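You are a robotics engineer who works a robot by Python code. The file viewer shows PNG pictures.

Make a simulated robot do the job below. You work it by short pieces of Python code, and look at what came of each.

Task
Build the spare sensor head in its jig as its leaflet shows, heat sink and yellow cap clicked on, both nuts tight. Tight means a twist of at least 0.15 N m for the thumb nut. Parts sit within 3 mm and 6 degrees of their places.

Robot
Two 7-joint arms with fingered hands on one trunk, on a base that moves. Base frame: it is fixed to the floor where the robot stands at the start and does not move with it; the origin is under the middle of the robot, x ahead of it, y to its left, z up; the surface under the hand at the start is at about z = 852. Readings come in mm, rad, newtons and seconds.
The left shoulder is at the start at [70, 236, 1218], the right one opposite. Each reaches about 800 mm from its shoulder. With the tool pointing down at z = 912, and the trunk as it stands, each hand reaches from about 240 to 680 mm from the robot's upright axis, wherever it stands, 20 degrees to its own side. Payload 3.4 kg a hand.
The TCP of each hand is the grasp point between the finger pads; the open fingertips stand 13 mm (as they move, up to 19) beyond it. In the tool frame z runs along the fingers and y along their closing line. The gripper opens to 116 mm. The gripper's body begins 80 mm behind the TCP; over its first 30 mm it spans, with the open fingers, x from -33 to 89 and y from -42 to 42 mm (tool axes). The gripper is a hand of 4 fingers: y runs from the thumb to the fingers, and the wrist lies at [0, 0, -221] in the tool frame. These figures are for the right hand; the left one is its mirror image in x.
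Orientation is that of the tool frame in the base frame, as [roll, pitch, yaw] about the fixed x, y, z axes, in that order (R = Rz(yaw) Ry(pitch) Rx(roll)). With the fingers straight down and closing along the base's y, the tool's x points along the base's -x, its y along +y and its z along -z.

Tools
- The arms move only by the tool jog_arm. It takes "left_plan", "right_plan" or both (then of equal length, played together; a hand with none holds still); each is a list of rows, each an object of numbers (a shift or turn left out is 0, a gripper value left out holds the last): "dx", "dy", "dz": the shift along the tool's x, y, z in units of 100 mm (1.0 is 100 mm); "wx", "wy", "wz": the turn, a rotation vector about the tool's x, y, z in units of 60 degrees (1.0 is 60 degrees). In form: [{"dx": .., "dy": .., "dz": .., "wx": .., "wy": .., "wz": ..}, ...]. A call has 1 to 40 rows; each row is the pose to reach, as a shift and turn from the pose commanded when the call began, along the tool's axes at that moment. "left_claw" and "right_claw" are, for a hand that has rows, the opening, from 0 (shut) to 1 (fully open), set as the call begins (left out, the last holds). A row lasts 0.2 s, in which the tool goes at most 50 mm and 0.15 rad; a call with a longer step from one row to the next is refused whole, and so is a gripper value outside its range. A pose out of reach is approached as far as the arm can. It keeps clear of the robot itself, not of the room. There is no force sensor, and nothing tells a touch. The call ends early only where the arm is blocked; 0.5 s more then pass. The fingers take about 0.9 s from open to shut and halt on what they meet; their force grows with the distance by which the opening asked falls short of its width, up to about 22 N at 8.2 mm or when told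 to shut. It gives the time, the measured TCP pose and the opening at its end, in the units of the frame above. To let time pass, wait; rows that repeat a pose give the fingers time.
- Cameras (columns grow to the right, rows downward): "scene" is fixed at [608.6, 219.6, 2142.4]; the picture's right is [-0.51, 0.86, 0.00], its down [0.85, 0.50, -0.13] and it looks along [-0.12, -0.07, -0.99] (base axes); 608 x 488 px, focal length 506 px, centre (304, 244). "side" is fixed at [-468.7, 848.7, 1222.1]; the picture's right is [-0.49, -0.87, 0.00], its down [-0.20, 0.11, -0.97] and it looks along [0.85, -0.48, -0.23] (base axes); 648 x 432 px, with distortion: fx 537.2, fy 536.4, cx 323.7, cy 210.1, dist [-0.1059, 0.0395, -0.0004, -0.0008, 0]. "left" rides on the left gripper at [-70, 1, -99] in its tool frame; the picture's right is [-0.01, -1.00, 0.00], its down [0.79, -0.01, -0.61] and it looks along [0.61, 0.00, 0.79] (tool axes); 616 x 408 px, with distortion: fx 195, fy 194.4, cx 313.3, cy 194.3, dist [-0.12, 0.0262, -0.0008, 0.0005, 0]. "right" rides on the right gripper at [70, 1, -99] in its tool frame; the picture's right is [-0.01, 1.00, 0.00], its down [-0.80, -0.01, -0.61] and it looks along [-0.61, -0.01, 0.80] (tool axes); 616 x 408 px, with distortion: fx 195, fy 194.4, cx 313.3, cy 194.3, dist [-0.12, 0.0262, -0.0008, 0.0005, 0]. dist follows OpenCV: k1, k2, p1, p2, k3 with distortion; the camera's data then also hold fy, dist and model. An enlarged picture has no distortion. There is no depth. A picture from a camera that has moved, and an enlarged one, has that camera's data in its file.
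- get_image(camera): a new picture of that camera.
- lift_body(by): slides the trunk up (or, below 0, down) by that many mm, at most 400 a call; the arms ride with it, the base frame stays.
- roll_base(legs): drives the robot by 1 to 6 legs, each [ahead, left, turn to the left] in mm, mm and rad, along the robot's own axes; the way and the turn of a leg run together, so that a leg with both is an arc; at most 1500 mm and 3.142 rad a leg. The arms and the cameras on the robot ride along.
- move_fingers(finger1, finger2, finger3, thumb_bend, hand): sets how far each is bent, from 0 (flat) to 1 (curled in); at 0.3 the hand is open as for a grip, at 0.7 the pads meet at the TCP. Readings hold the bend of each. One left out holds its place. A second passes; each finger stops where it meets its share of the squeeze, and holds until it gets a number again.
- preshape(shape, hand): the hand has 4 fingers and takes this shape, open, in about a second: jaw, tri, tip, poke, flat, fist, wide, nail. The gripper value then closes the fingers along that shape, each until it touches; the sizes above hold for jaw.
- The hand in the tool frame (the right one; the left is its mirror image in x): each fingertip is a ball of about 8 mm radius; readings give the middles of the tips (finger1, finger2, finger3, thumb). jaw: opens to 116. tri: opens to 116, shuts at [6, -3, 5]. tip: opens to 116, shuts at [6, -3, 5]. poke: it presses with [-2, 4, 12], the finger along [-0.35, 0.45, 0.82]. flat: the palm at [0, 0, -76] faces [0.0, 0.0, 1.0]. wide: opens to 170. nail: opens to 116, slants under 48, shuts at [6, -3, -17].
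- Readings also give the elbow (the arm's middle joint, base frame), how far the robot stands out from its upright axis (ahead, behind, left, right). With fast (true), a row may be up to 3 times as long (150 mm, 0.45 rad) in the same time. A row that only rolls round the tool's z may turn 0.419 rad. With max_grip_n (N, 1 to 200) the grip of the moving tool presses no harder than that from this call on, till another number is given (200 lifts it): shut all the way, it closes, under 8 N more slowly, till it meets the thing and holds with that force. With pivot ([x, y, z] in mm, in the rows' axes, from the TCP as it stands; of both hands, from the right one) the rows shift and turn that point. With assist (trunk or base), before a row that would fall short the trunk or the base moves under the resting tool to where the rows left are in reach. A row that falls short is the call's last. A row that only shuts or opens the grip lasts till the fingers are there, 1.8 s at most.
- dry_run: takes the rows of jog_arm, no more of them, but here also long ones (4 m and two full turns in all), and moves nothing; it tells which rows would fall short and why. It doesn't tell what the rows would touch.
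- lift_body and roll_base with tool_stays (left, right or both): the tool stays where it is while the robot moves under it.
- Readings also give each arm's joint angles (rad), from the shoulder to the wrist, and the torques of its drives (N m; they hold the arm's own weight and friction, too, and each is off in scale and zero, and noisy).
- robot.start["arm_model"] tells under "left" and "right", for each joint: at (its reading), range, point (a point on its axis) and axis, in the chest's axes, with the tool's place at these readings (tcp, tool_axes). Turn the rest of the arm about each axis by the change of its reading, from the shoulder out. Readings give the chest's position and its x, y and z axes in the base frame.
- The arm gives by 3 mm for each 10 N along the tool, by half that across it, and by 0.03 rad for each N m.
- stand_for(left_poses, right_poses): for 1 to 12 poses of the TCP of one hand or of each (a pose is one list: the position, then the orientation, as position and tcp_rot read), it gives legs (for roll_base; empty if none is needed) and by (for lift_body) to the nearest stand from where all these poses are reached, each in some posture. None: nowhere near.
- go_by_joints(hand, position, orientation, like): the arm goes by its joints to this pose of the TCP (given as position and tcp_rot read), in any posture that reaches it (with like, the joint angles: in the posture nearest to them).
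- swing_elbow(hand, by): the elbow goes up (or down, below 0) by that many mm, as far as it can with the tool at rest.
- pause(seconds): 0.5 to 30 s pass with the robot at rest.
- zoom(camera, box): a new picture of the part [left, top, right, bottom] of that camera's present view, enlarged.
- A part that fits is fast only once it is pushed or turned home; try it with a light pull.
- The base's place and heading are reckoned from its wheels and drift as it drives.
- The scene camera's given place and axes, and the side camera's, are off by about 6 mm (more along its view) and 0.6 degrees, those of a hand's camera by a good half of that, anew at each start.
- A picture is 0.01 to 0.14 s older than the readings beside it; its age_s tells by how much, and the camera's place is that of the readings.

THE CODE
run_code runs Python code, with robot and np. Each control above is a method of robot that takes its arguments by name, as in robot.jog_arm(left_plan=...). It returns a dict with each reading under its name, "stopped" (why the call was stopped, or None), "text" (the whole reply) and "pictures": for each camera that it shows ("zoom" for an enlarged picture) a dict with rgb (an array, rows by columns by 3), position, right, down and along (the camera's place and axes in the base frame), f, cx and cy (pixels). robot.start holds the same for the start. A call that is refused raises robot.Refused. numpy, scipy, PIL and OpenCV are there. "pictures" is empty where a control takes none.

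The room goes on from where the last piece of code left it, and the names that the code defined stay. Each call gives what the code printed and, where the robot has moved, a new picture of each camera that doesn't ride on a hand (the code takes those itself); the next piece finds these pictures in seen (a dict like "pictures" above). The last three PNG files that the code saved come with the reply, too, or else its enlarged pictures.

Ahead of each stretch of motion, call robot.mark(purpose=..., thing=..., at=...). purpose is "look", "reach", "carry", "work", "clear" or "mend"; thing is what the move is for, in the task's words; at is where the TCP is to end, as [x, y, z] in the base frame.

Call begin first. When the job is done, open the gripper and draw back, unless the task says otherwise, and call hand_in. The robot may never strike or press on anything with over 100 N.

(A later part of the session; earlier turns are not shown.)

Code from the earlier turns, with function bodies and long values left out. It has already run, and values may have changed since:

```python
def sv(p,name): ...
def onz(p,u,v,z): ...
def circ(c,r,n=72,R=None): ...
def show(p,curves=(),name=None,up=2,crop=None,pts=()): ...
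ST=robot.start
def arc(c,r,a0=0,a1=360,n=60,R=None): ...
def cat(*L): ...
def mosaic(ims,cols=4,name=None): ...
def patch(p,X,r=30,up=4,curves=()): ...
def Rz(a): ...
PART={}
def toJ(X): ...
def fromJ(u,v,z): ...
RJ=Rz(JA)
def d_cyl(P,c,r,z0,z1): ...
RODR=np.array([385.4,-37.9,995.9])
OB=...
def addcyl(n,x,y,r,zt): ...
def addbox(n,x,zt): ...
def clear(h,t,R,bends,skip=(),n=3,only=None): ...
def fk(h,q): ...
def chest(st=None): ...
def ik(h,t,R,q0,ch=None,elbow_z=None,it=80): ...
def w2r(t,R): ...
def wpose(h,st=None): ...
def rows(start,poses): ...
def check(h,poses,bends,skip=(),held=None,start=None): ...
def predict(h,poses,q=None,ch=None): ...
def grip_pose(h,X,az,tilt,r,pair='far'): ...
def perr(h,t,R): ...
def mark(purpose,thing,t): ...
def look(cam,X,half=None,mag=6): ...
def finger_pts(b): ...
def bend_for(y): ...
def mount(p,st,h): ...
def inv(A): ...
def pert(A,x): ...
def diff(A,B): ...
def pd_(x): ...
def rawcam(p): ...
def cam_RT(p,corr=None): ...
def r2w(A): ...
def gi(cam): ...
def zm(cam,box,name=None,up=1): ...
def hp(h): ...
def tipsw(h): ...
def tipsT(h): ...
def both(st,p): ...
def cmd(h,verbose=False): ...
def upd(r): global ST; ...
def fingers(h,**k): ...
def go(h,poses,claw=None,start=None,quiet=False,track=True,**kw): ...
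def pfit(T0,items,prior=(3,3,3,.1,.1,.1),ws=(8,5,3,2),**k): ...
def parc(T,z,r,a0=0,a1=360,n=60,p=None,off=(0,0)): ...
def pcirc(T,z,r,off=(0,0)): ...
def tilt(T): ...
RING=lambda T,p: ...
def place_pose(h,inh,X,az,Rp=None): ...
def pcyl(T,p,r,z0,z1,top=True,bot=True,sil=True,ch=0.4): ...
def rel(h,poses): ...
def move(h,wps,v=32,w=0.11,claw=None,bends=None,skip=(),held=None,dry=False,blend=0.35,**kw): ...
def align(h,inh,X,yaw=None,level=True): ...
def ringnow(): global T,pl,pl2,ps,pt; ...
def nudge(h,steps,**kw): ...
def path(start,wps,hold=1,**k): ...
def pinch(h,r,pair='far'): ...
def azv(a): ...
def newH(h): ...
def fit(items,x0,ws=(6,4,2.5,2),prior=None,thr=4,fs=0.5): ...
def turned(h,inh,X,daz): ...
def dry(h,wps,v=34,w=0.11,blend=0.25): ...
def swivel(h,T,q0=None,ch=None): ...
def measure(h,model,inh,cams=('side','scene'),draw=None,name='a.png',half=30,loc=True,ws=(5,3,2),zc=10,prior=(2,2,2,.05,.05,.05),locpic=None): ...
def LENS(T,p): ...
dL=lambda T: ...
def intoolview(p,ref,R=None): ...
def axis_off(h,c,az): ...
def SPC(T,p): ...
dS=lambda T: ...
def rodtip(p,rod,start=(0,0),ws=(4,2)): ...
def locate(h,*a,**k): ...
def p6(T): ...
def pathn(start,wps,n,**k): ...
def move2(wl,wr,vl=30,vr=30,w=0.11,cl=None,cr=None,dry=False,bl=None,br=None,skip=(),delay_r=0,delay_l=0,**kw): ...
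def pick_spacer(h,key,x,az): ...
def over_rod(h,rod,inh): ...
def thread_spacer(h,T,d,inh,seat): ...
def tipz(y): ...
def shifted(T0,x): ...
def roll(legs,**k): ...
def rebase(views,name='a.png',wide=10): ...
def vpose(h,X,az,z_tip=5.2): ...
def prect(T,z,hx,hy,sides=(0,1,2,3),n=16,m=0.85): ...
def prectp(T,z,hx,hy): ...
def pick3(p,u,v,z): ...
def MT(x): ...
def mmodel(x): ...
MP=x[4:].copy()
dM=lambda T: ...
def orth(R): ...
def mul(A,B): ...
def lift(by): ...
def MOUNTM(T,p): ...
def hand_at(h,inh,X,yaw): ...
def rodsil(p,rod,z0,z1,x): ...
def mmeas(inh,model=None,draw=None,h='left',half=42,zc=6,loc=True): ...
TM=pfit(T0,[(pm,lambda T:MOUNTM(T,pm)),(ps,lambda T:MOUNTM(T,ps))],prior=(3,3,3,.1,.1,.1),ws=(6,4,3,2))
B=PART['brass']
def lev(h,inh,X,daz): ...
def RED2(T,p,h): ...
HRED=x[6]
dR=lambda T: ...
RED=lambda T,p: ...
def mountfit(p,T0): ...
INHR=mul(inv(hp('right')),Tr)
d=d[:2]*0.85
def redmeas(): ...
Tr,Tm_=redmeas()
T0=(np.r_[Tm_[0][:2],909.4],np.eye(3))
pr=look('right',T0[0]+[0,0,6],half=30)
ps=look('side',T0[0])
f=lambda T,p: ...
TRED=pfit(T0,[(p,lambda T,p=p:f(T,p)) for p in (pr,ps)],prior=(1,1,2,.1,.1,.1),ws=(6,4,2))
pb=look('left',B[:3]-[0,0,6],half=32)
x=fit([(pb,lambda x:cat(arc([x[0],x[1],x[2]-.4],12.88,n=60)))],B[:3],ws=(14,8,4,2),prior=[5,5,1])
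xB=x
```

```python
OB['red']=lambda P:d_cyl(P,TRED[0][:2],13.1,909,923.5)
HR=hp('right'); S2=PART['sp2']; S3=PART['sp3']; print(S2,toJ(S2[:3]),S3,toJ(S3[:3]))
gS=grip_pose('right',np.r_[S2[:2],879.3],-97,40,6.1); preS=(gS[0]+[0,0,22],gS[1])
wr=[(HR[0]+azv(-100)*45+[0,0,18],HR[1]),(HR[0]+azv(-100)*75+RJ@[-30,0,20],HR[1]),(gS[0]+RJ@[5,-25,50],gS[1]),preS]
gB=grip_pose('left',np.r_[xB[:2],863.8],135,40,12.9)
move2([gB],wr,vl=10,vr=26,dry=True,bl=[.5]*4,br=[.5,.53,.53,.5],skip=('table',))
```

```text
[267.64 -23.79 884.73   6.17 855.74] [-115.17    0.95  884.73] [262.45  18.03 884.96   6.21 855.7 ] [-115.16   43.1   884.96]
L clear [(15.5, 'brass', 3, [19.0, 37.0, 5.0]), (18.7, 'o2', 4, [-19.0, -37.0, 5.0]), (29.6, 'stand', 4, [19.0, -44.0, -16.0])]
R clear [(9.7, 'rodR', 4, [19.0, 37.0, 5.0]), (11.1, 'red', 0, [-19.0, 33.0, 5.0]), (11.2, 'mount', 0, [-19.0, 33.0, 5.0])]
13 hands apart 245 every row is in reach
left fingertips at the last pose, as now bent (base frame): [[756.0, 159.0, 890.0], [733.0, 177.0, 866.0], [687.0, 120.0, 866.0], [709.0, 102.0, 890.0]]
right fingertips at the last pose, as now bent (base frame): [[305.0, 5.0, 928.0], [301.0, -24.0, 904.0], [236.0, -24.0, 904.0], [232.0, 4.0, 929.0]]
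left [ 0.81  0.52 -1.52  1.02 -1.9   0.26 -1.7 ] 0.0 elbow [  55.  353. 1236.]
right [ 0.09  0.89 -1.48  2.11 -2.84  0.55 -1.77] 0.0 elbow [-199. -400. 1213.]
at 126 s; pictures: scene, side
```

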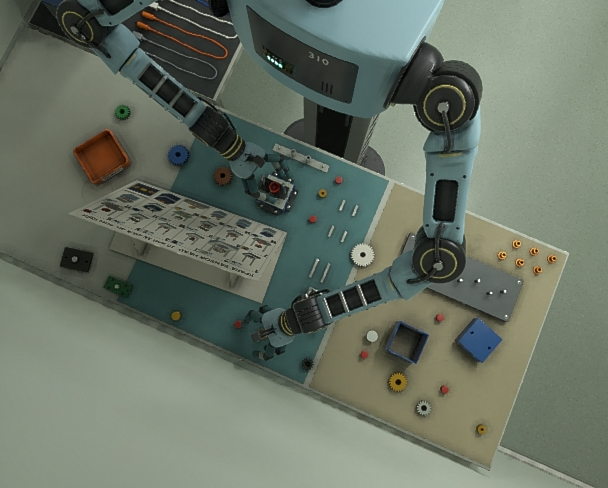

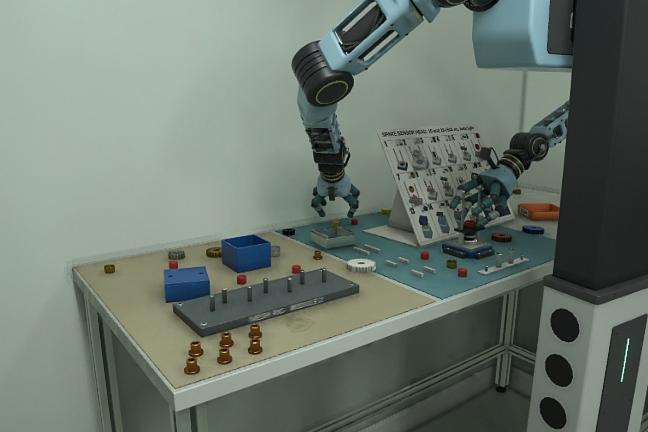

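```python
wr=[(HR[0]+azv(-97)*55+[0,0,20],HR[1]),(HR[0]+azv(-97)*85+RJ@[-30,0,20],HR[1]),(gS[0]+RJ@[5,-25,50],gS[1]),preS]
mark('reach','brass cylinder',gB[0])
move2([gB],wr,vl=10,vr=26)
pb=look('left',B[:3]-[0,0,6],half=28)
x=fit([(pb,lambda x:cat(arc([x[0],x[1],x[2]-.4],12.88,n=60)))],xB,ws=(14,8,4,2),prior=[5,5,1]); print(x,fit.info,toJ(x),axis_off('left',x,135))
show(pb,[circ([x[0],x[1],x[2]-.4],12.88),circ([x[0],x[1],x[2]-11.8],12.88)],name='b.png'); xB=x
```

```text
left 14 rows t=129.3 at [352.72 108.3  881.86] err [ 0.79 -0.68  0.09] mm [-0.02 -0.05  0.12] deg grip 59.5 elbow [  54.  355. 1233.] chest 1405.8 q [ 0.81  0.52 -1.52  1.03 -1.92  0.26 -1.69]
right 14 rows t=129.3 at [-114.95    9.81  919.3 ] err [-1.15 -1.15 -0.09] mm [ 0.03 -0.12 -0.04] deg grip 58.3 elbow [-205. -398. 1216.] chest 1405.8 q [ 0.05  0.9  -1.45  2.13 -2.83  0.55 -1.8 ]
[709.65 146.44 870.81] [(60, 60, 0.25)] [344.48 115.25 870.81] [  0.45  -0.94 865.65]
at 129 s; pictures: scene, side, b.png
```

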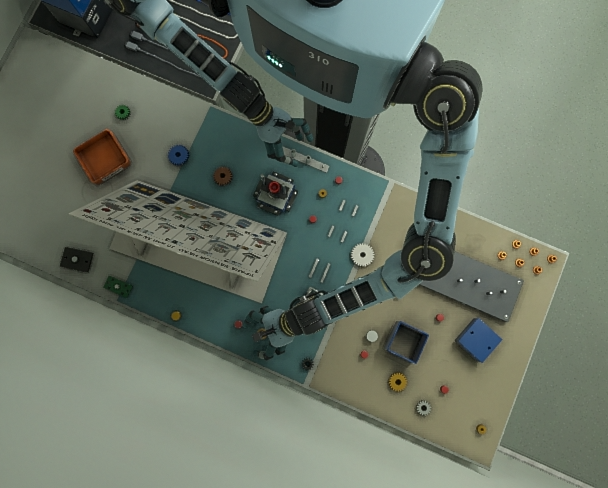

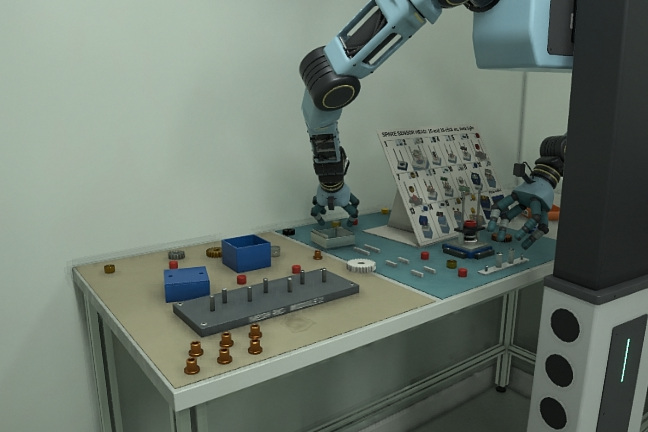

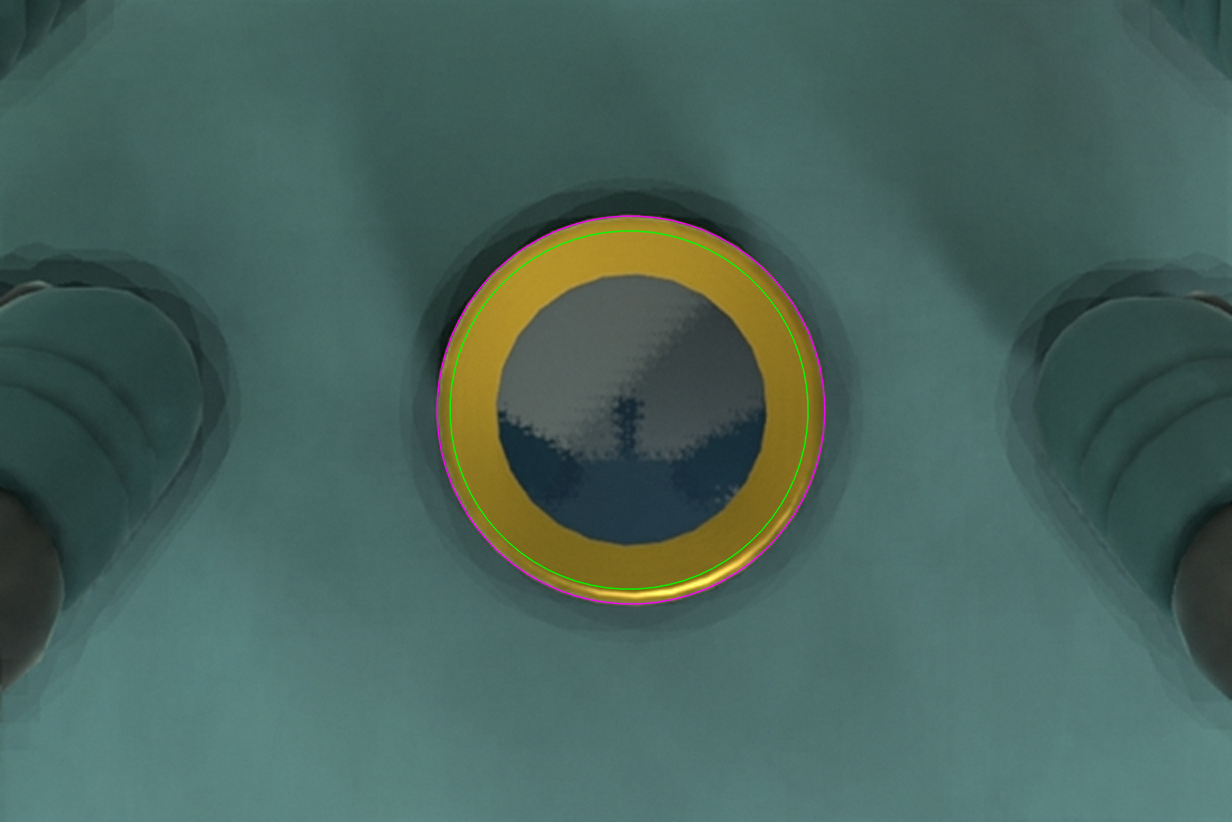

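```python
fingers('left',finger2=0.7,finger3=0.7)
pb=look('left',B[:3]-[0,0,6],half=28)
x=fit([(pb,lambda x:cat(arc([x[0],x[1],870.0],12.93,n=60),arc([x[0],x[1],870.4],9.0,n=40)))],xB[:2],ws=(14,8,4,2),prior=[5,5]); print(x,fit.info,axis_off('left',x,135),ST['left_joint torques'])
show(pb,[circ([x[0],x[1],870],12.93),circ([x[0],x[1],870.4],9)],name='b.png')
INHB=mul(inv(hp('left')),(np.array([x[0],x[1],853.2]),np.eye(3))); del OB['brass']
HL=hp('left'); c=TRED[0]
h1=lev('left',INHB,np.r_[c[:2],1008],-33); h3=lev('left',INHB,np.r_[c[:2],930],-33)
wl=[(HL[0]+[0,0,45],HL[1]),(fromJ(215,200,990),HL[1]),(fromJ(60,110,1040),h1[1]),h1,h3]
heldB=INHB[0]+np.concatenate([circ([0,0,z],13) for z in (0,17)])@INHB[1].T
move('left',wl,v=32,bends=[.5,.62,.62,.5],held=heldB,skip=('table',),dry=True);
```

```text
t 130.6 bend [0.5, 0.62, 0.62, 0.5] tips [[-18.2, 36.7, 5.2], [19.0, 18.1, 7.2], [18.4, -18.6, 6.5], [-17.9, -37.3, 5.3]] w 59.5
[709.97 146.97] [(99, 100, 0.4)] [  0.43  -0.44 865.95] [10.64, 1.78, 3.64, 1.37, 0.09, -0.52, -0.07]
clear [(6.5, 'held:red', 22), (7.8, 'held:rodL', 18), (11.8, 'held:rodR', 19), (12.2, 'red', 22, [19.0, -20.0, 5.0])]
24 every row is in reach [ 0.08  0.73 -1.21  2.14 -2.84  0.77 -1.55] 3.6 elbow [ -94.  421. 1186.]
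at 131 s; pictures: scene, side, b.png
```

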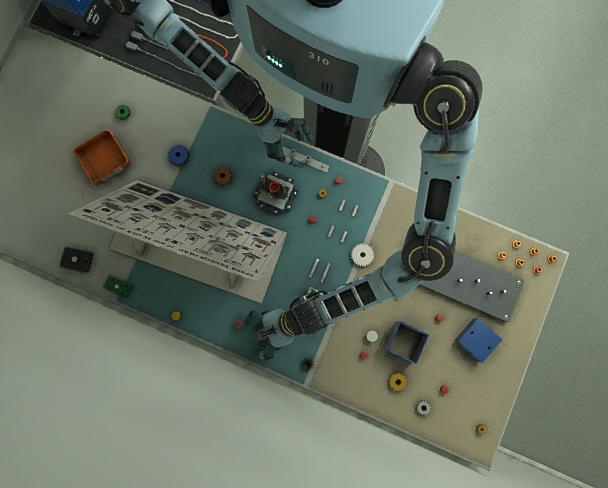

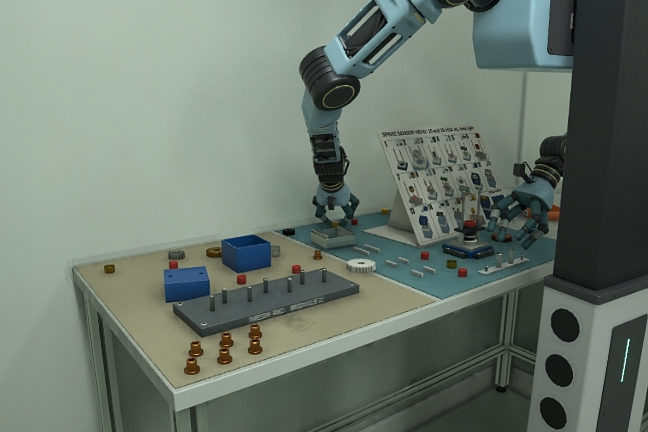

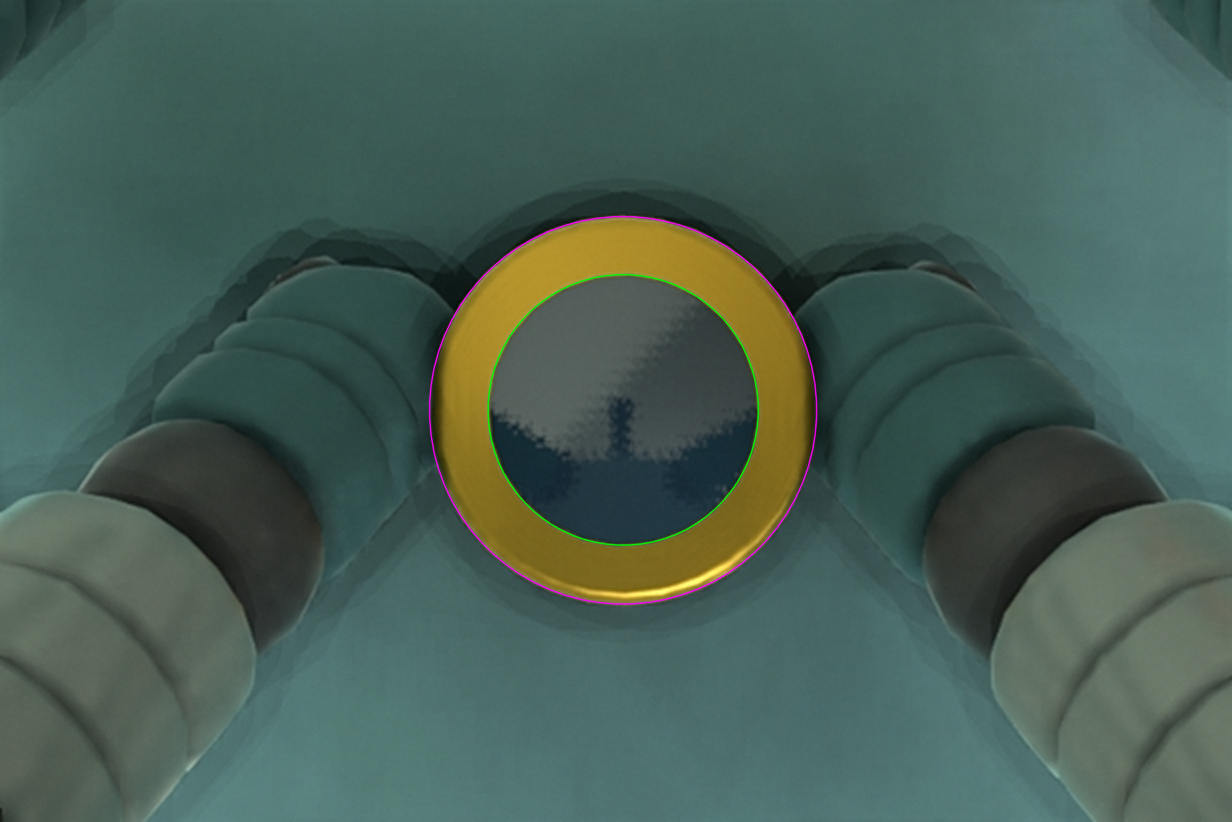

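```python
locate('right',look('right',fromJ(-20,0,863),half=75))
p=look('right',S2[:3],half=20)
xS=fit([(p,lambda x:arc([x[0],x[1],884.6],x[2]))],[S2[0],S2[1],6.1],ws=(14,8,4,2),prior=[5,5,.1]); print(xS,fit.info,axis_off('right',xS,-97))
show(p,[circ([xS[0],xS[1],884.6],6.1)],'a.png',up=1)
gS=grip_pose('right',np.r_[xS[:2],879.3],-97,40,6.1)
h1=lev('left',INHB,np.r_[c[:2],1012],-33); h3=lev('left',INHB,np.r_[c[:2],929],-33)
wl=[(HL[0]+[0,0,45],HL[1]),(fromJ(215,200,990),HL[1]),(fromJ(60,100,1045),h1[1]),h1,h3]
move2(wl,[gS],vl=32,vr=10,dry=True,bl=[.5,.62,.62,.5],br=[.5,.53,.53,.5],skip=('table',))
```

```text
locate right [('jl_f', 0.3), ('jl_n', 0.3), ('jn_r', 0.1)] shift [ 0.22  1.64 -0.59] mm [-0.    0.03 -0.06] deg
[267.71 -23.9    6.1 ] [(37, 60, 0.59)] [  0.8   -0.61 902.35]
L clear [(11.2, 'red', 22, [19.0, -20.0, 5.0]), (16.1, 'rodL', 20, [19.0, 28.0, -9.0]), (18.9, 'mount', 22, [19.0, -20.0, 5.0])]
R clear [(18.5, 'sp2', 3, [-19.0, 33.0, 5.0]), (26.8, 'sp3', 4, [19.0, -37.0, 5.0]), (27.1, 'jigbars', 4, [-19.0, 33.0, 5.0])]
24 hands apart 17 every row is in reach
left fingertips at the last pose, as now bent (base frame): [[426.0, -25.0, 966.0], [399.0, -5.0, 940.0], [364.0, -17.0, 940.0], [355.0, -48.0, 965.0]]
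right fingertips at the last pose, as now bent (base frame): [[305.0, 5.0, 906.0], [301.0, -24.0, 882.0], [235.0, -25.0, 882.0], [232.0, 4.0, 907.0]]
left [ 0.07  0.73 -1.21  2.14 -2.84  0.77 -1.55] 3.7 elbow [ -95.  421. 1186.]
right [ 0.06  0.85 -1.46  2.03 -2.81  0.51 -1.82] 0.0 elbow [-203. -393. 1204.]
at 131 s; pictures: scene, side, a.png
```

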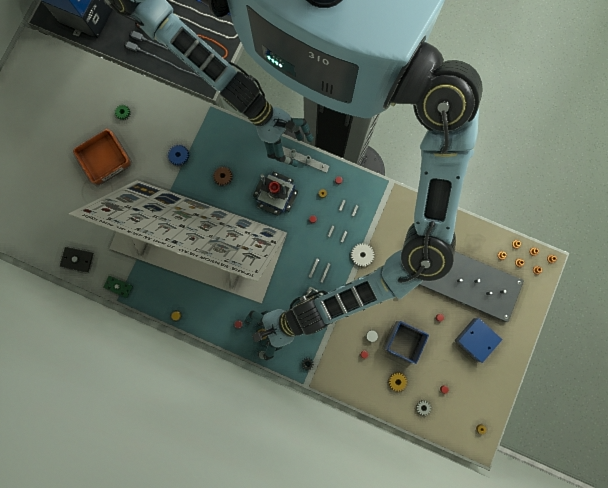

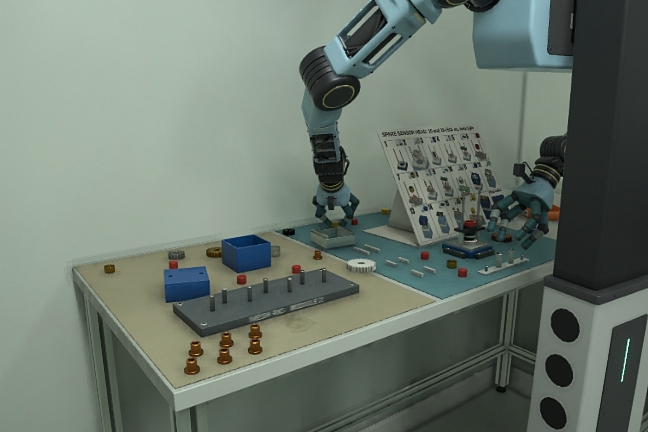

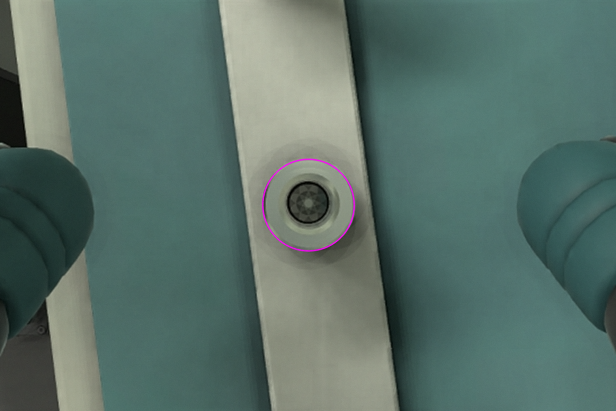

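```python
h1=lev('left',INHB,np.r_[c[:2],1012],-38); h3=lev('left',INHB,np.r_[c[:2],929],-38)
wl=[(HL[0]+[0,0,45],HL[1]),(fromJ(215,200,990),HL[1]),(fromJ(60,100,1045),h1[1]),h1,h3]
move2(wl,[gS],vl=32,vr=10,dry=True,bl=[.5,.62,.62,.5],br=[.5,.53,.53,.5],skip=('table',))
mark('carry','brass cylinder',h3[0])
move2(wl,[gS],vl=32,vr=10)
def BR(T,p):
    if p['cam']=='side': return cat(pcyl(T,p,12.93,5,17.2),parc(T,0.3,RS-.2,-70,70,20,p))
    return cat(parc(T,16.8,12.93,n=60),parc(T,17.2,9.0,n=40))
RS=8.7
dB=lambda T:[pcirc(T,16.8,12.93),pcirc(T,5.3,12.93),pcirc(T,.3,RS)]
locate('left',look('left',fromJ(0,0,865),half=70))
T0=mul(hp('left'),INHB); pl=look('left',T0[0]+[0,0,10],half=30); ps=look('side',T0[0])
Tb=pfit(T0,[(p,lambda T,p=p:BR(T,p)) for p in (pl,ps)],prior=(2,2,2,.06,.06,.1),ws=(8,5,3,2)); print(fit.info,toJ(Tb[0]),tilt(Tb))
show(pl,dB(Tb)+dM(TM),name='a.png'); sv(patch(ps,T0[0],r=120,up=4,curves=dB(Tb)+dR(TRED)[::2]),'b.png')
```

```text
L clear [(11.2, 'red', 22, [19.0, -20.0, 5.0]), (18.2, 'rodL', 19, [19.0, 26.0, -6.0]), (18.9, 'mount', 22, [19.0, -20.0, 5.0])]
R clear [(18.5, 'sp2', 3, [-19.0, 33.0, 5.0]), (26.8, 'sp3', 4, [19.0, -37.0, 5.0]), (27.1, 'jigbars', 4, [-19.0, 33.0, 5.0])]
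24 hands apart 19 every row is in reach
left fingertips at the last pose, as now bent (base frame): [[424.0, -29.0, 966.0], [399.0, -7.0, 940.0], [363.0, -15.0, 940.0], [352.0, -46.0, 965.0]]
right fingertips at the last pose, as now bent (base frame): [[305.0, 5.0, 906.0], [301.0, -24.0, 882.0], [235.0, -25.0, 882.0], [232.0, 4.0, 907.0]]
left [ 0.48  0.78 -1.59  2.12 -2.82  0.67 -1.33] 0.0 elbow [ -22.  422. 1217.]
right [ 0.06  0.85 -1.46  2.03 -2.81  0.51 -1.82] 0.0 elbow [-203. -393. 1204.]
left 24 rows t=136.1 at [ -1.18 -10.35 956.94] err [-1.24 -0.27 -0.7 ] mm [0.06 0.19 0.3 ] deg grip 59.5 elbow [ -27.  420. 1212.] chest 1406.9 q [ 0.44  0.76 -1.56  2.11 -2.81  0.69 -1.36]
right 24 rows t=136.1 at [-113.45    9.3   897.25] err [ 0.06 -1.55  0.22] mm [ 0.1  -0.09 -0.1 ] deg grip 58.3 elbow [-211. -391. 1209.] chest 1406.9 q [ 0.01  0.85 -1.41  2.04 -2.78  0.51 -1.88]
locate left [('jf_r', 0.3), ('jl_f', 0.1), ('jl_n', 0.1), ('jn_r', 0.1), ('jr_f', 0.1), ('jr_n', 0.4)] shift [0.31 0.17 0.31] mm [ 0.   -0.03 -0.03] deg
[(96, 100, 0.38), (71, 96, 0.33)] [ -2.38   0.6  927.75] [-0.73  1.05]
at 136 s; pictures: scene, side, a.png, b.png
```

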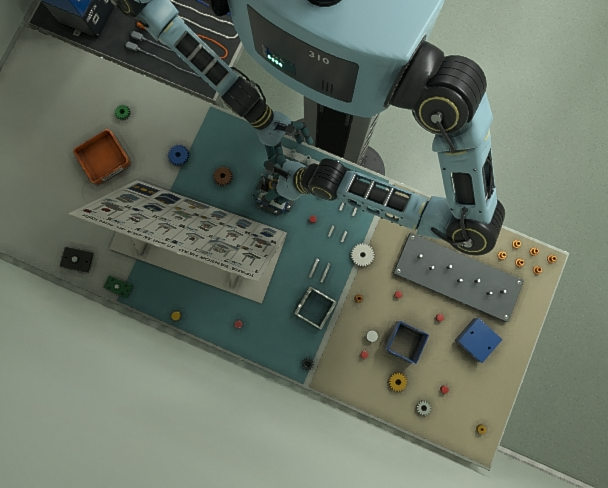

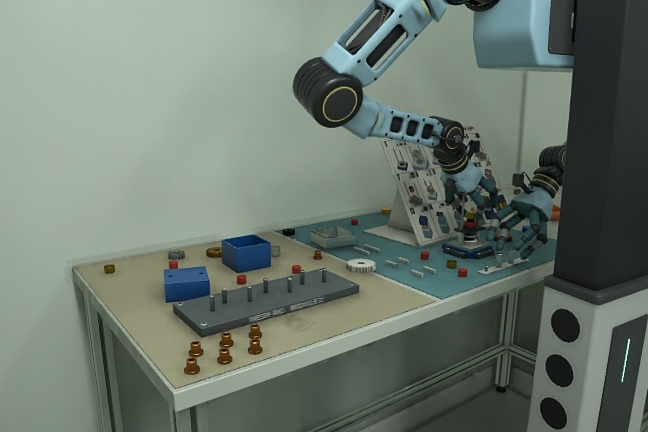

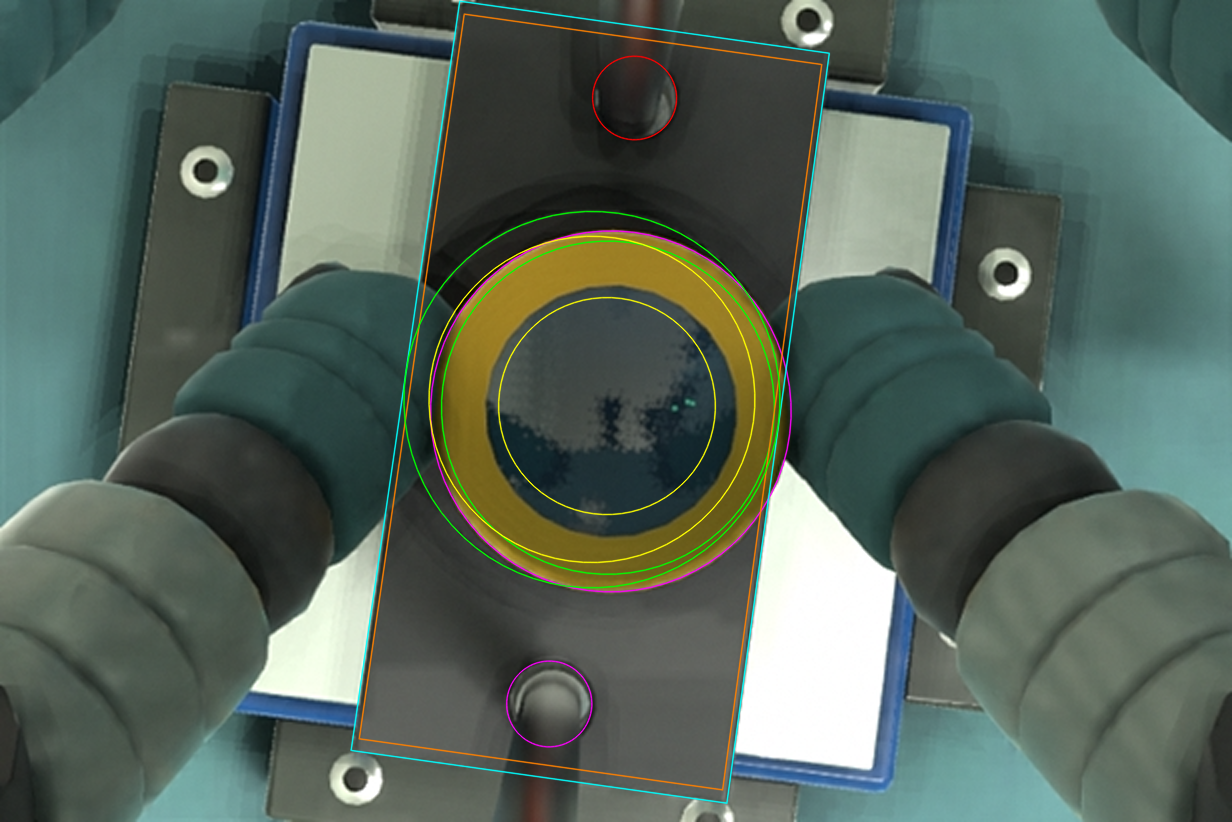

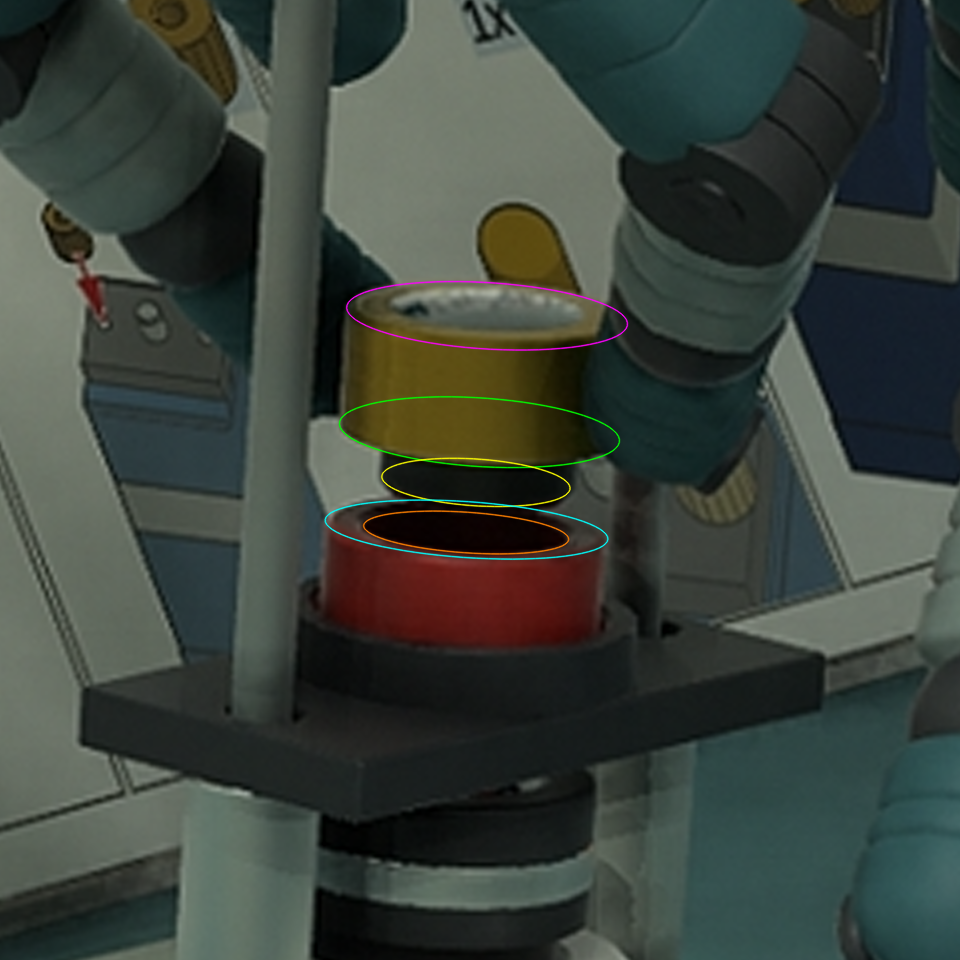

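```python
INHB=mul(inv(hp('left')),Tb)
def mountfit2(p,T0):
    t,hx,hy,rh,hc,ro,ri=MP
    f=lambda T:cat(parc(T,t,rh,off=(0,27.5),n=24),parc(T,t,rh,off=(0,-27.5),n=24),prect(T,t,hx,hy,sides=(0,1,2,3),n=24))
    T=pfit(T0,[(p,f)],prior=(2,2,.3,.003,.003,.02),ws=(6,4,2)); print('mount',fit.info,toJ(T[0])); return T
redtop=TRED[0]+TRED[1][:,2]*14; off=redtop[:2]-Tm_[0][:2]; print(toJ(redtop),off)
def brassmeas():
    locate('left',look('left',fromJ(0,0,865),half=70))
    T0=mul(hp('left'),INHB); pl=look('left',T0[0]+[0,0,10],half=34); ps=look('side',T0[0])
    Tb=pfit(T0,[(p,lambda T,p=p:BR(T,p)) for p in (pl,)],prior=(1,1,.5,.01,.01,.1),ws=(5,3,2)); print(fit.info,toJ(Tb[0]),tilt(Tb),ST['left_joint torques'])
    T=mountfit2(pl,TM); d=RJ.T@(T[0]+np.r_[off,0]-Tb[0]); print('needed',d)
    show(pl,dB(Tb)+dM(T),name='a.png',up=1); sv(patch(ps,T0[0],r=120,up=4,curves=dB(Tb)[:2]),'b.png'); return Tb,d[:2]
Tb,d=brassmeas(); d*=0.85
nudge('left',[[*(d*.7),-1],[*d,-2.5],[*d,-3],[*d,-3]])
Tb,d=brassmeas()
```

```text
[ -0.85  -0.4  923.06] [ 0.25 -0.33]
locate left [('jf_r', 0.3), ('jl_f', 0.1), ('jl_n', 0.2), ('jn_r', 0.1), ('jr_f', 0.1), ('jr_n', 0.4)] shift [0.3  0.17 0.28] mm [-0.   -0.03 -0.03] deg
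[(96, 100, 0.39)] [ -2.36   0.61 927.69] [-0.76  1.  ] [4.66, 0.71, 2.56, 4.46, -0.08, -0.57, -0.02]
mount [(81, 144, 0.47)] [ -1.21   0.16 903.44]
needed [  1.35  -0.8  -24.25]
left 4 rows t=137.0 at [ -0.38 -11.6  954.78] err [-1.25 -0.72  0.27] mm [0.11 0.19 0.23] deg grip 59.5 elbow [ -27.  422. 1208.] chest 1406.9 q [ 0.44  0.76 -1.56  2.1  -2.81  0.68 -1.36]
locate left [('jf_r', 0.3), ('jl_f', 0.1), ('jl_n', 0.1), ('jn_r', 0.2), ('jr_f', 0.1), ('jr_n', 0.4)] shift [0.29 1.15 0.16] mm [ 0.01 -0.03 -0.02] deg
[(96, 100, 0.4)] [ -1.47   0.38 925.44] [-0.73  0.92] [4.24, 0.5, 2.5, 4.35, -0.13, -0.62, -0.04]
mount [(73, 144, 0.45)] [ -1.19   0.1  903.38]
needed [  0.48  -0.64 -22.06]
at 137 s; pictures: scene, side, a.png, b.png
```

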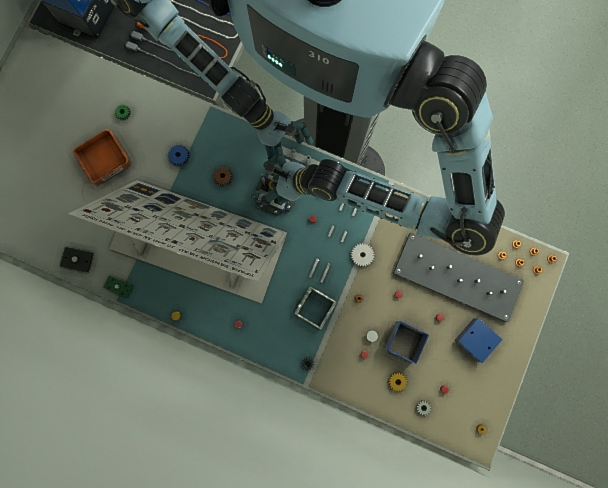

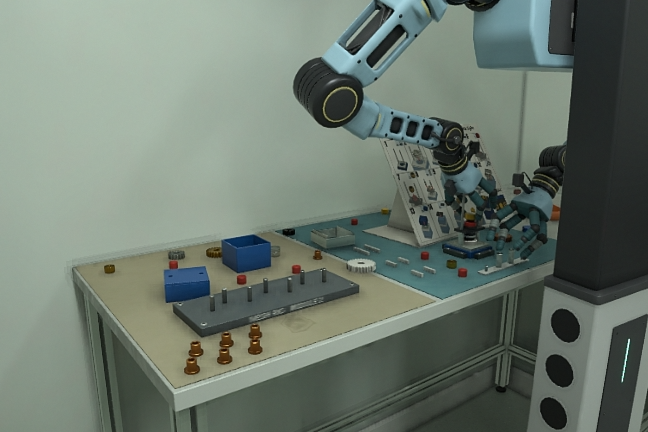

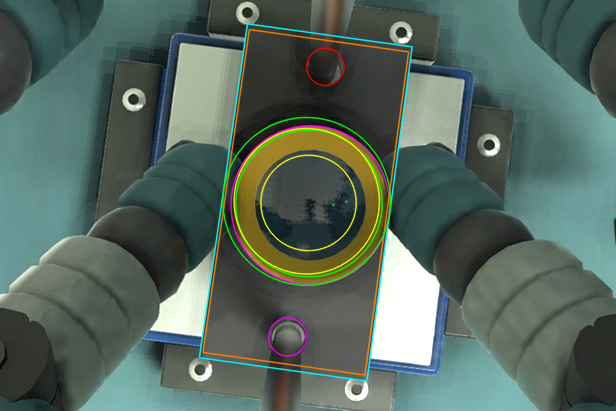

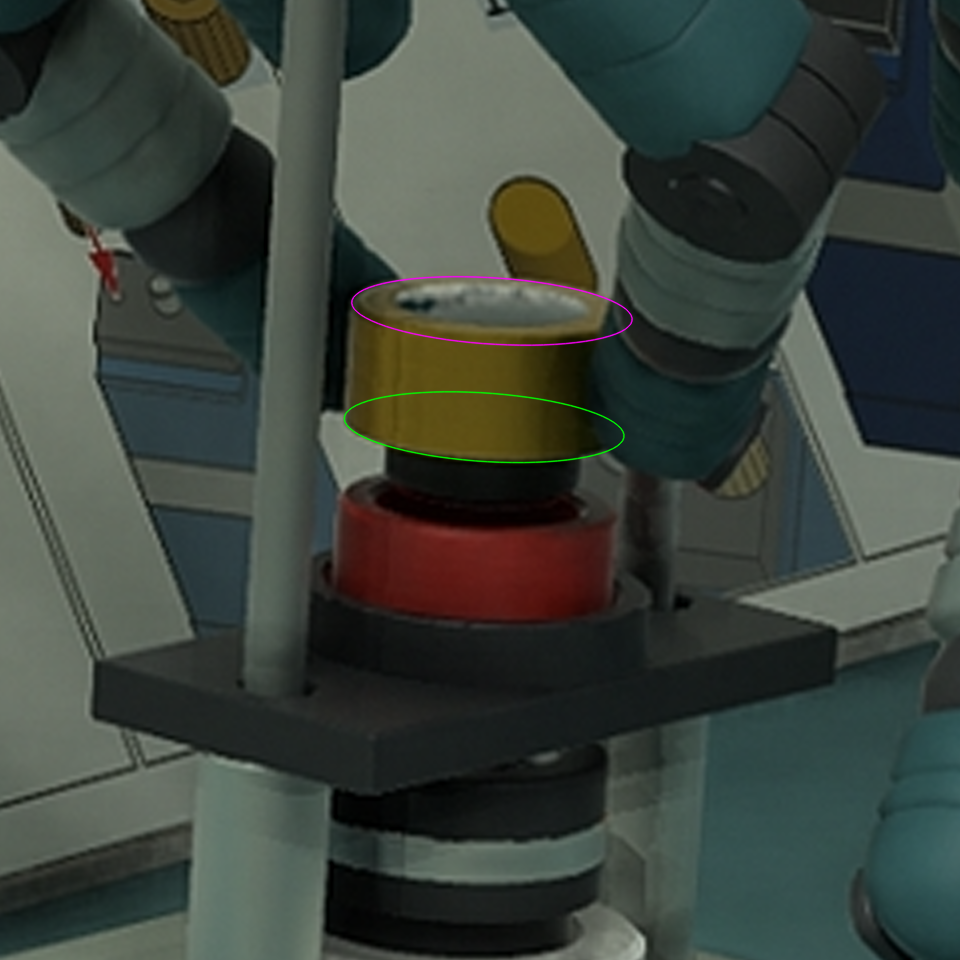

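```python
d=[0.45,-0.5]
nudge('left',[[*d,-1],[*d,-3],[*d,-5],[*d,-6.8],[*d,-6.8]],track=False)
Tb,d=brassmeas()
```

```text
left 5 rows t=138.6 at [  1.05 -11.36 946.99] err [-0.06  0.03 -0.92] mm [0.01 0.12 0.21] deg grip 59.5 elbow [ -26.  421. 1210.] chest 1406.9 q [ 0.44  0.75 -1.56  2.08 -2.81  0.66 -1.37]
locate left [('jf_r', 0.2), ('jl_f', 0.0), ('jl_n', 0.2), ('jn_r', 0.1), ('jr_f', 0.1), ('jr_n', 0.4)] shift [0.13 0.19 0.83] mm [-0.   -0.03 -0.04] deg
[(96, 100, 0.4)] [ -0.29  -0.34 918.34] [-0.75  0.99] [4.06, 0.45, 2.79, 4.26, -0.15, -0.52, -0.01]
mount [(78, 144, 0.42)] [ -1.2    0.13 903.41]
needed [ -0.7    0.11 -14.93]
at 139 s; pictures: scene, side, a.png, b.png
```

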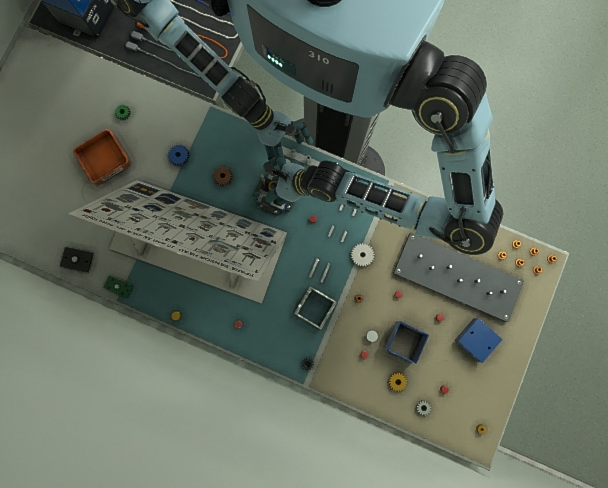

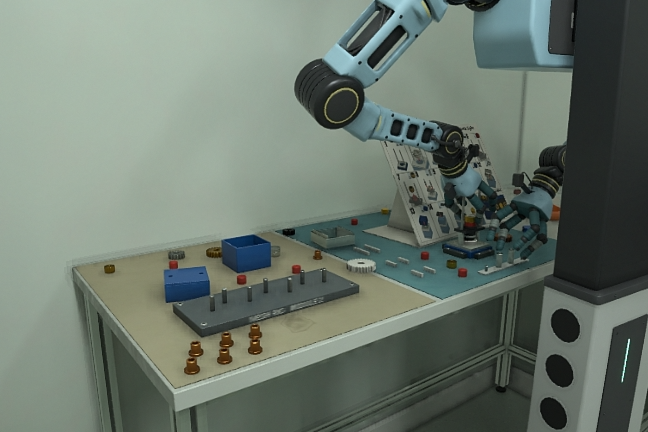

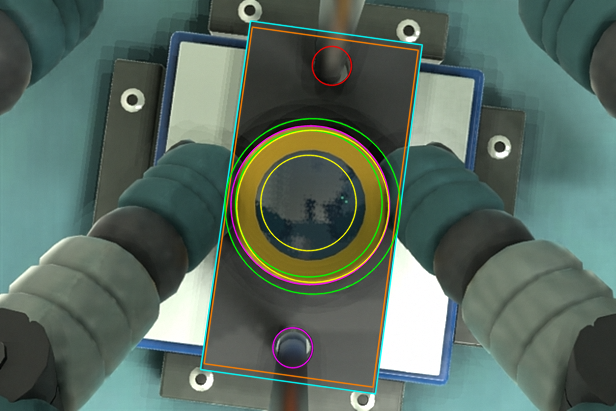

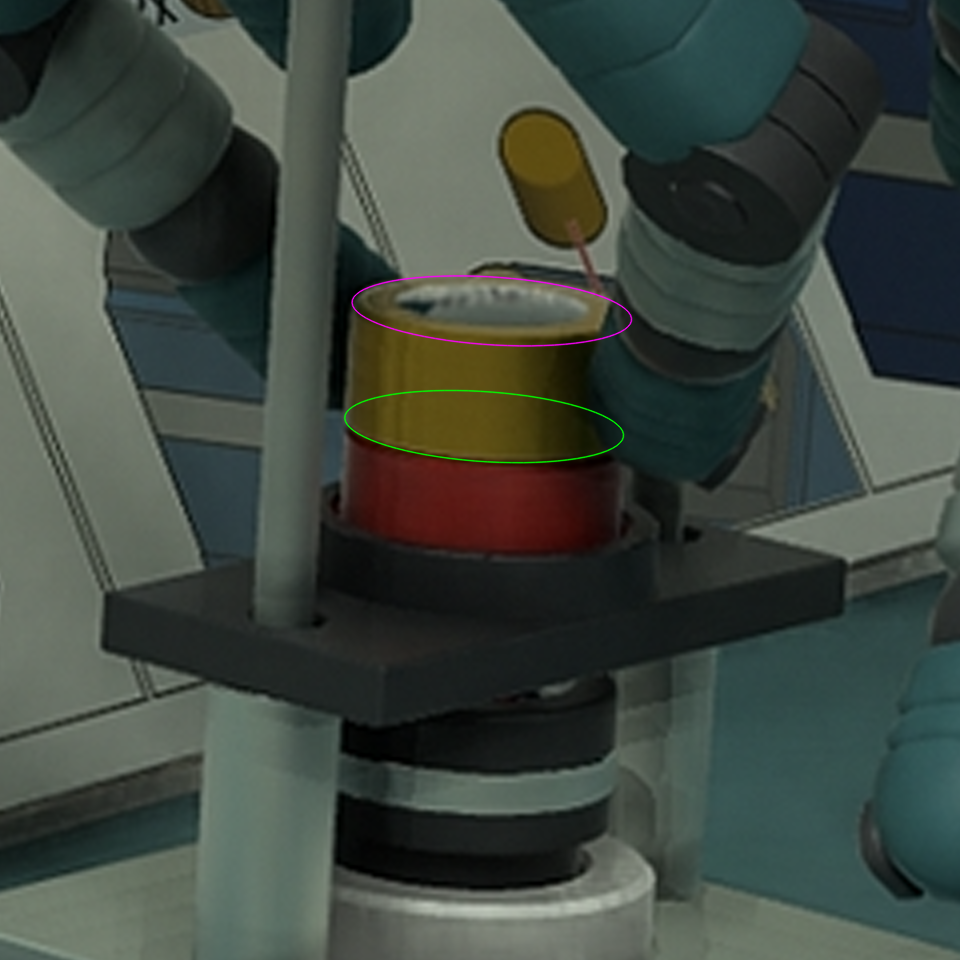

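```python
mark('clear','brass cylinder',hp('left')[0])
fingers('left',finger2=0.54,finger3=0.54)
ps=look('side',Tb[0]); sv(patch(ps,Tb[0],r=120,up=3),'b.png')
OB['brass']=lambda P:d_cyl(P,TRED[0][:2],13,923,935.6)
locate('right',look('right',fromJ(-20,0,863),half=75))
p=look('right',S2[:3],half=20)
xS=fit([(p,lambda x:arc([x[0],x[1],884.6],x[2]))],xS,ws=(14,8,4,2),prior=[5,5,.1]); o=axis_off('right',xS,-97); print(xS,fit.info,o)
assert abs(o[0]-0.7)<1.2 and abs(o[1])<1.5
mark('reach','spacer',hp('right')[0])
fingers('right',finger2=0.7,finger3=0.7)
p3=look('right',S2[:3],half=15)
x=fit([(p3,lambda x:cat(arc([x[0],x[1],884.9],6.1),arc([x[0],x[1],885.2],4.15)))],xS[:2],ws=(10,5,2)); print(x,fit.info)
show(p3,[circ([x[0],x[1],884.9],6.1)],'c.png',up=1)
INHS=mul(inv(hp('right')),(np.array([x[0],x[1],855.6]),np.eye(3)))
```

```text
t 139.6 bend [0.5, 0.54, 0.54, 0.5] tips [[-18.2, 36.7, 5.2], [19.1, 31.4, 5.3], [18.8, -31.0, 5.7], [-17.9, -37.3, 5.3]] w 59.5
locate right [('jl_n', 0.0), ('jn_r', 0.0)] shift [-0.64  1.57  0.05] mm [ 0.02  0.   -0.  ] deg
[267.73 -23.83   6.2 ] [(49, 60, 0.14)] [  1.07  -0.08 881.08]
t 141.0 bend [0.5, 0.67, 0.67, 0.5] tips [[19.4, 37.0, 5.2], [-19.3, 12.4, 5.9], [-18.8, -12.3, 6.3], [18.6, -36.5, 3.9]] w 58.3
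[267.21 -23.68] [(32, 120, 0.53)]
at 141 s; pictures: scene, side, b.png, c.png
```

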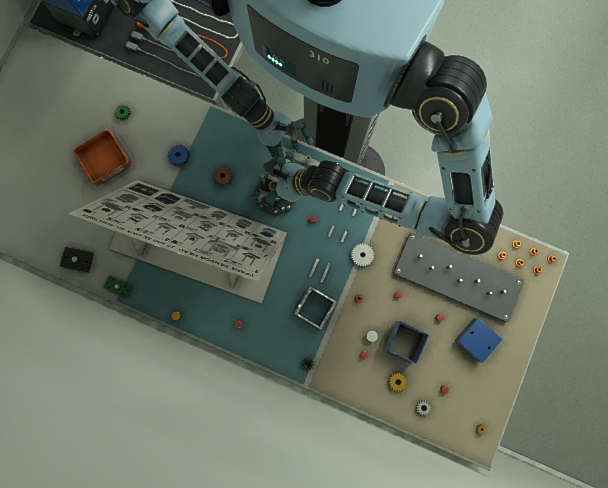

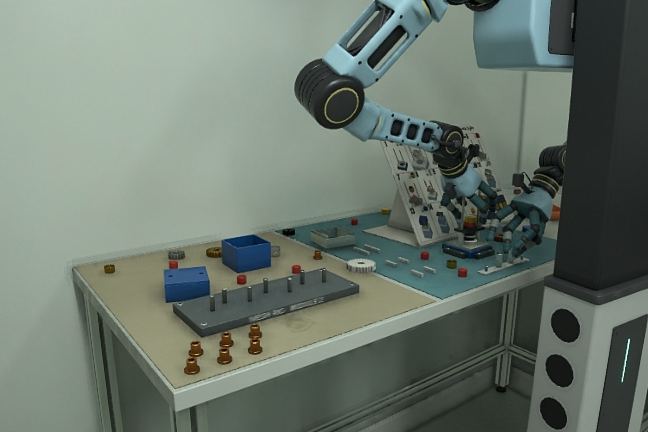

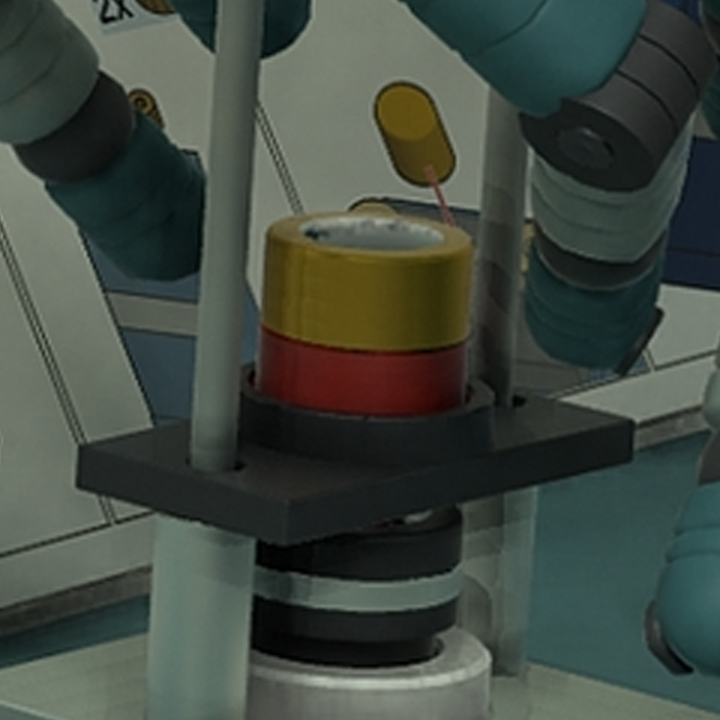

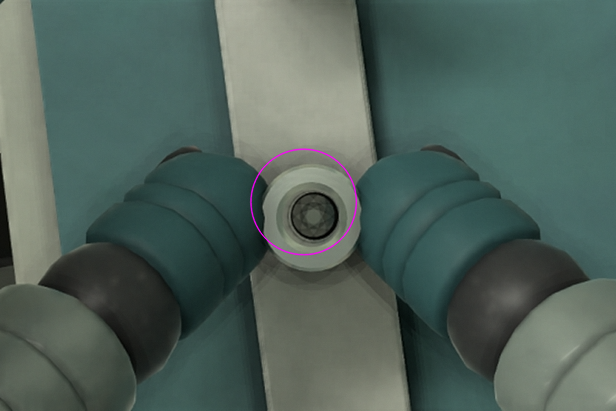

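```python
x0=onz(p3,312,218,884.9)
x=fit([(p3,lambda x:cat(arc([x[0],x[1],884.9],6.1),arc([x[0],x[1],885.2],4.15)))],x0[:2],ws=(4,3,2)); print(x,fit.info)
show(p3,[circ([x[0],x[1],884.9],6.1)],'c.png',up=1)
INHS=mul(inv(hp('right')),(np.array([x[0],x[1],855.6]),np.eye(3))); print(INHS[0])
del OB['sp2']
HL=hp('left'); HR=hp('right')
wl=[(HL[0]+azv(95)*60+[0,0,18],HL[1]),(HL[0]+azv(95)*125+[0,0,10],HL[1])]
tipR=RODR+RJ@[-0.7,0.6,0]
hov=lev('right',INHS,tipR+[0,0,4],0)
wr=[(HR[0]+[0,0,36],HR[1]),(HR[0]+RJ@[25,-25,110],HR[1]),(hov[0]+RJ@[-20,-5,16],hov[1]),(hov[0]+[0,0,8],hov[1]),hov]
move2(wl,wr,vl=24,vr=22,dry=True,bl=[.5,.54,.54,.5],br=[.5,.67,.67,.5],skip=('table',))
heldS=INHS[0]+np.concatenate([circ([0,0,z],6.1) for z in (0,15,30)])@INHS[1].T
print(check('right',path(HR,wr,v=22),[.5,.67,.67,.5],skip=('table',),held=heldS,start=HR))
```

```text
[268.12 -25.58] [(60, 120, 0.41)]
[-34.69  -0.19  25.24]
L clear [(9.7, 'brass', 0, [19.0, -31.0, 5.0]), (11.3, 'red', 0, [19.0, -31.0, 5.0]), (13.8, 'mount', 0, [19.0, -31.0, 5.0])]
R clear [(22.7, 'rodR', 13, [-19.0, 12.0, 5.0]), (28.3, 'sp3', 0, [19.0, -37.0, 5.0]), (38.8, 'brass', 0, [19.0, 53.0, -41.0])]
15 hands apart 6 every row is in reach
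left fingertips at the last pose, as now bent (base frame): [[400.0, 92.0, 966.0], [387.0, 119.0, 941.0], [327.0, 104.0, 941.0], [328.0, 75.0, 965.0]]
right fingertips at the last pose, as now bent (base frame): [[422.0, -6.0, 1051.0], [397.0, -35.0, 1025.0], [373.0, -35.0, 1026.0], [349.0, -7.0, 1051.0]]
left [ 0.45  1.23 -1.64  2.25 -2.75  0.36 -1.49] 0.0 elbow [ -62.  503. 1300.]
right [ 0.38  1.   -1.22  2.37 -2.24  0.85 -1.95] 0.0 elbow [-151. -429. 1252.]
[(4.6, 'held:rodR', 13), (22.7, 'rodR', 13, [-19.0, 12.0, 5.0]), (28.3, 'sp3', 0, [19.0, -37.0, 5.0]), (31.7, 'held:sp3', 0), (38.8, 'brass', 0, [19.0, 53.0, -41.0]), (41.2, 'jigbars', 0, [19.0, 37.0, 5.0])]
at 141 s; pictures: scene, side, c.png
```

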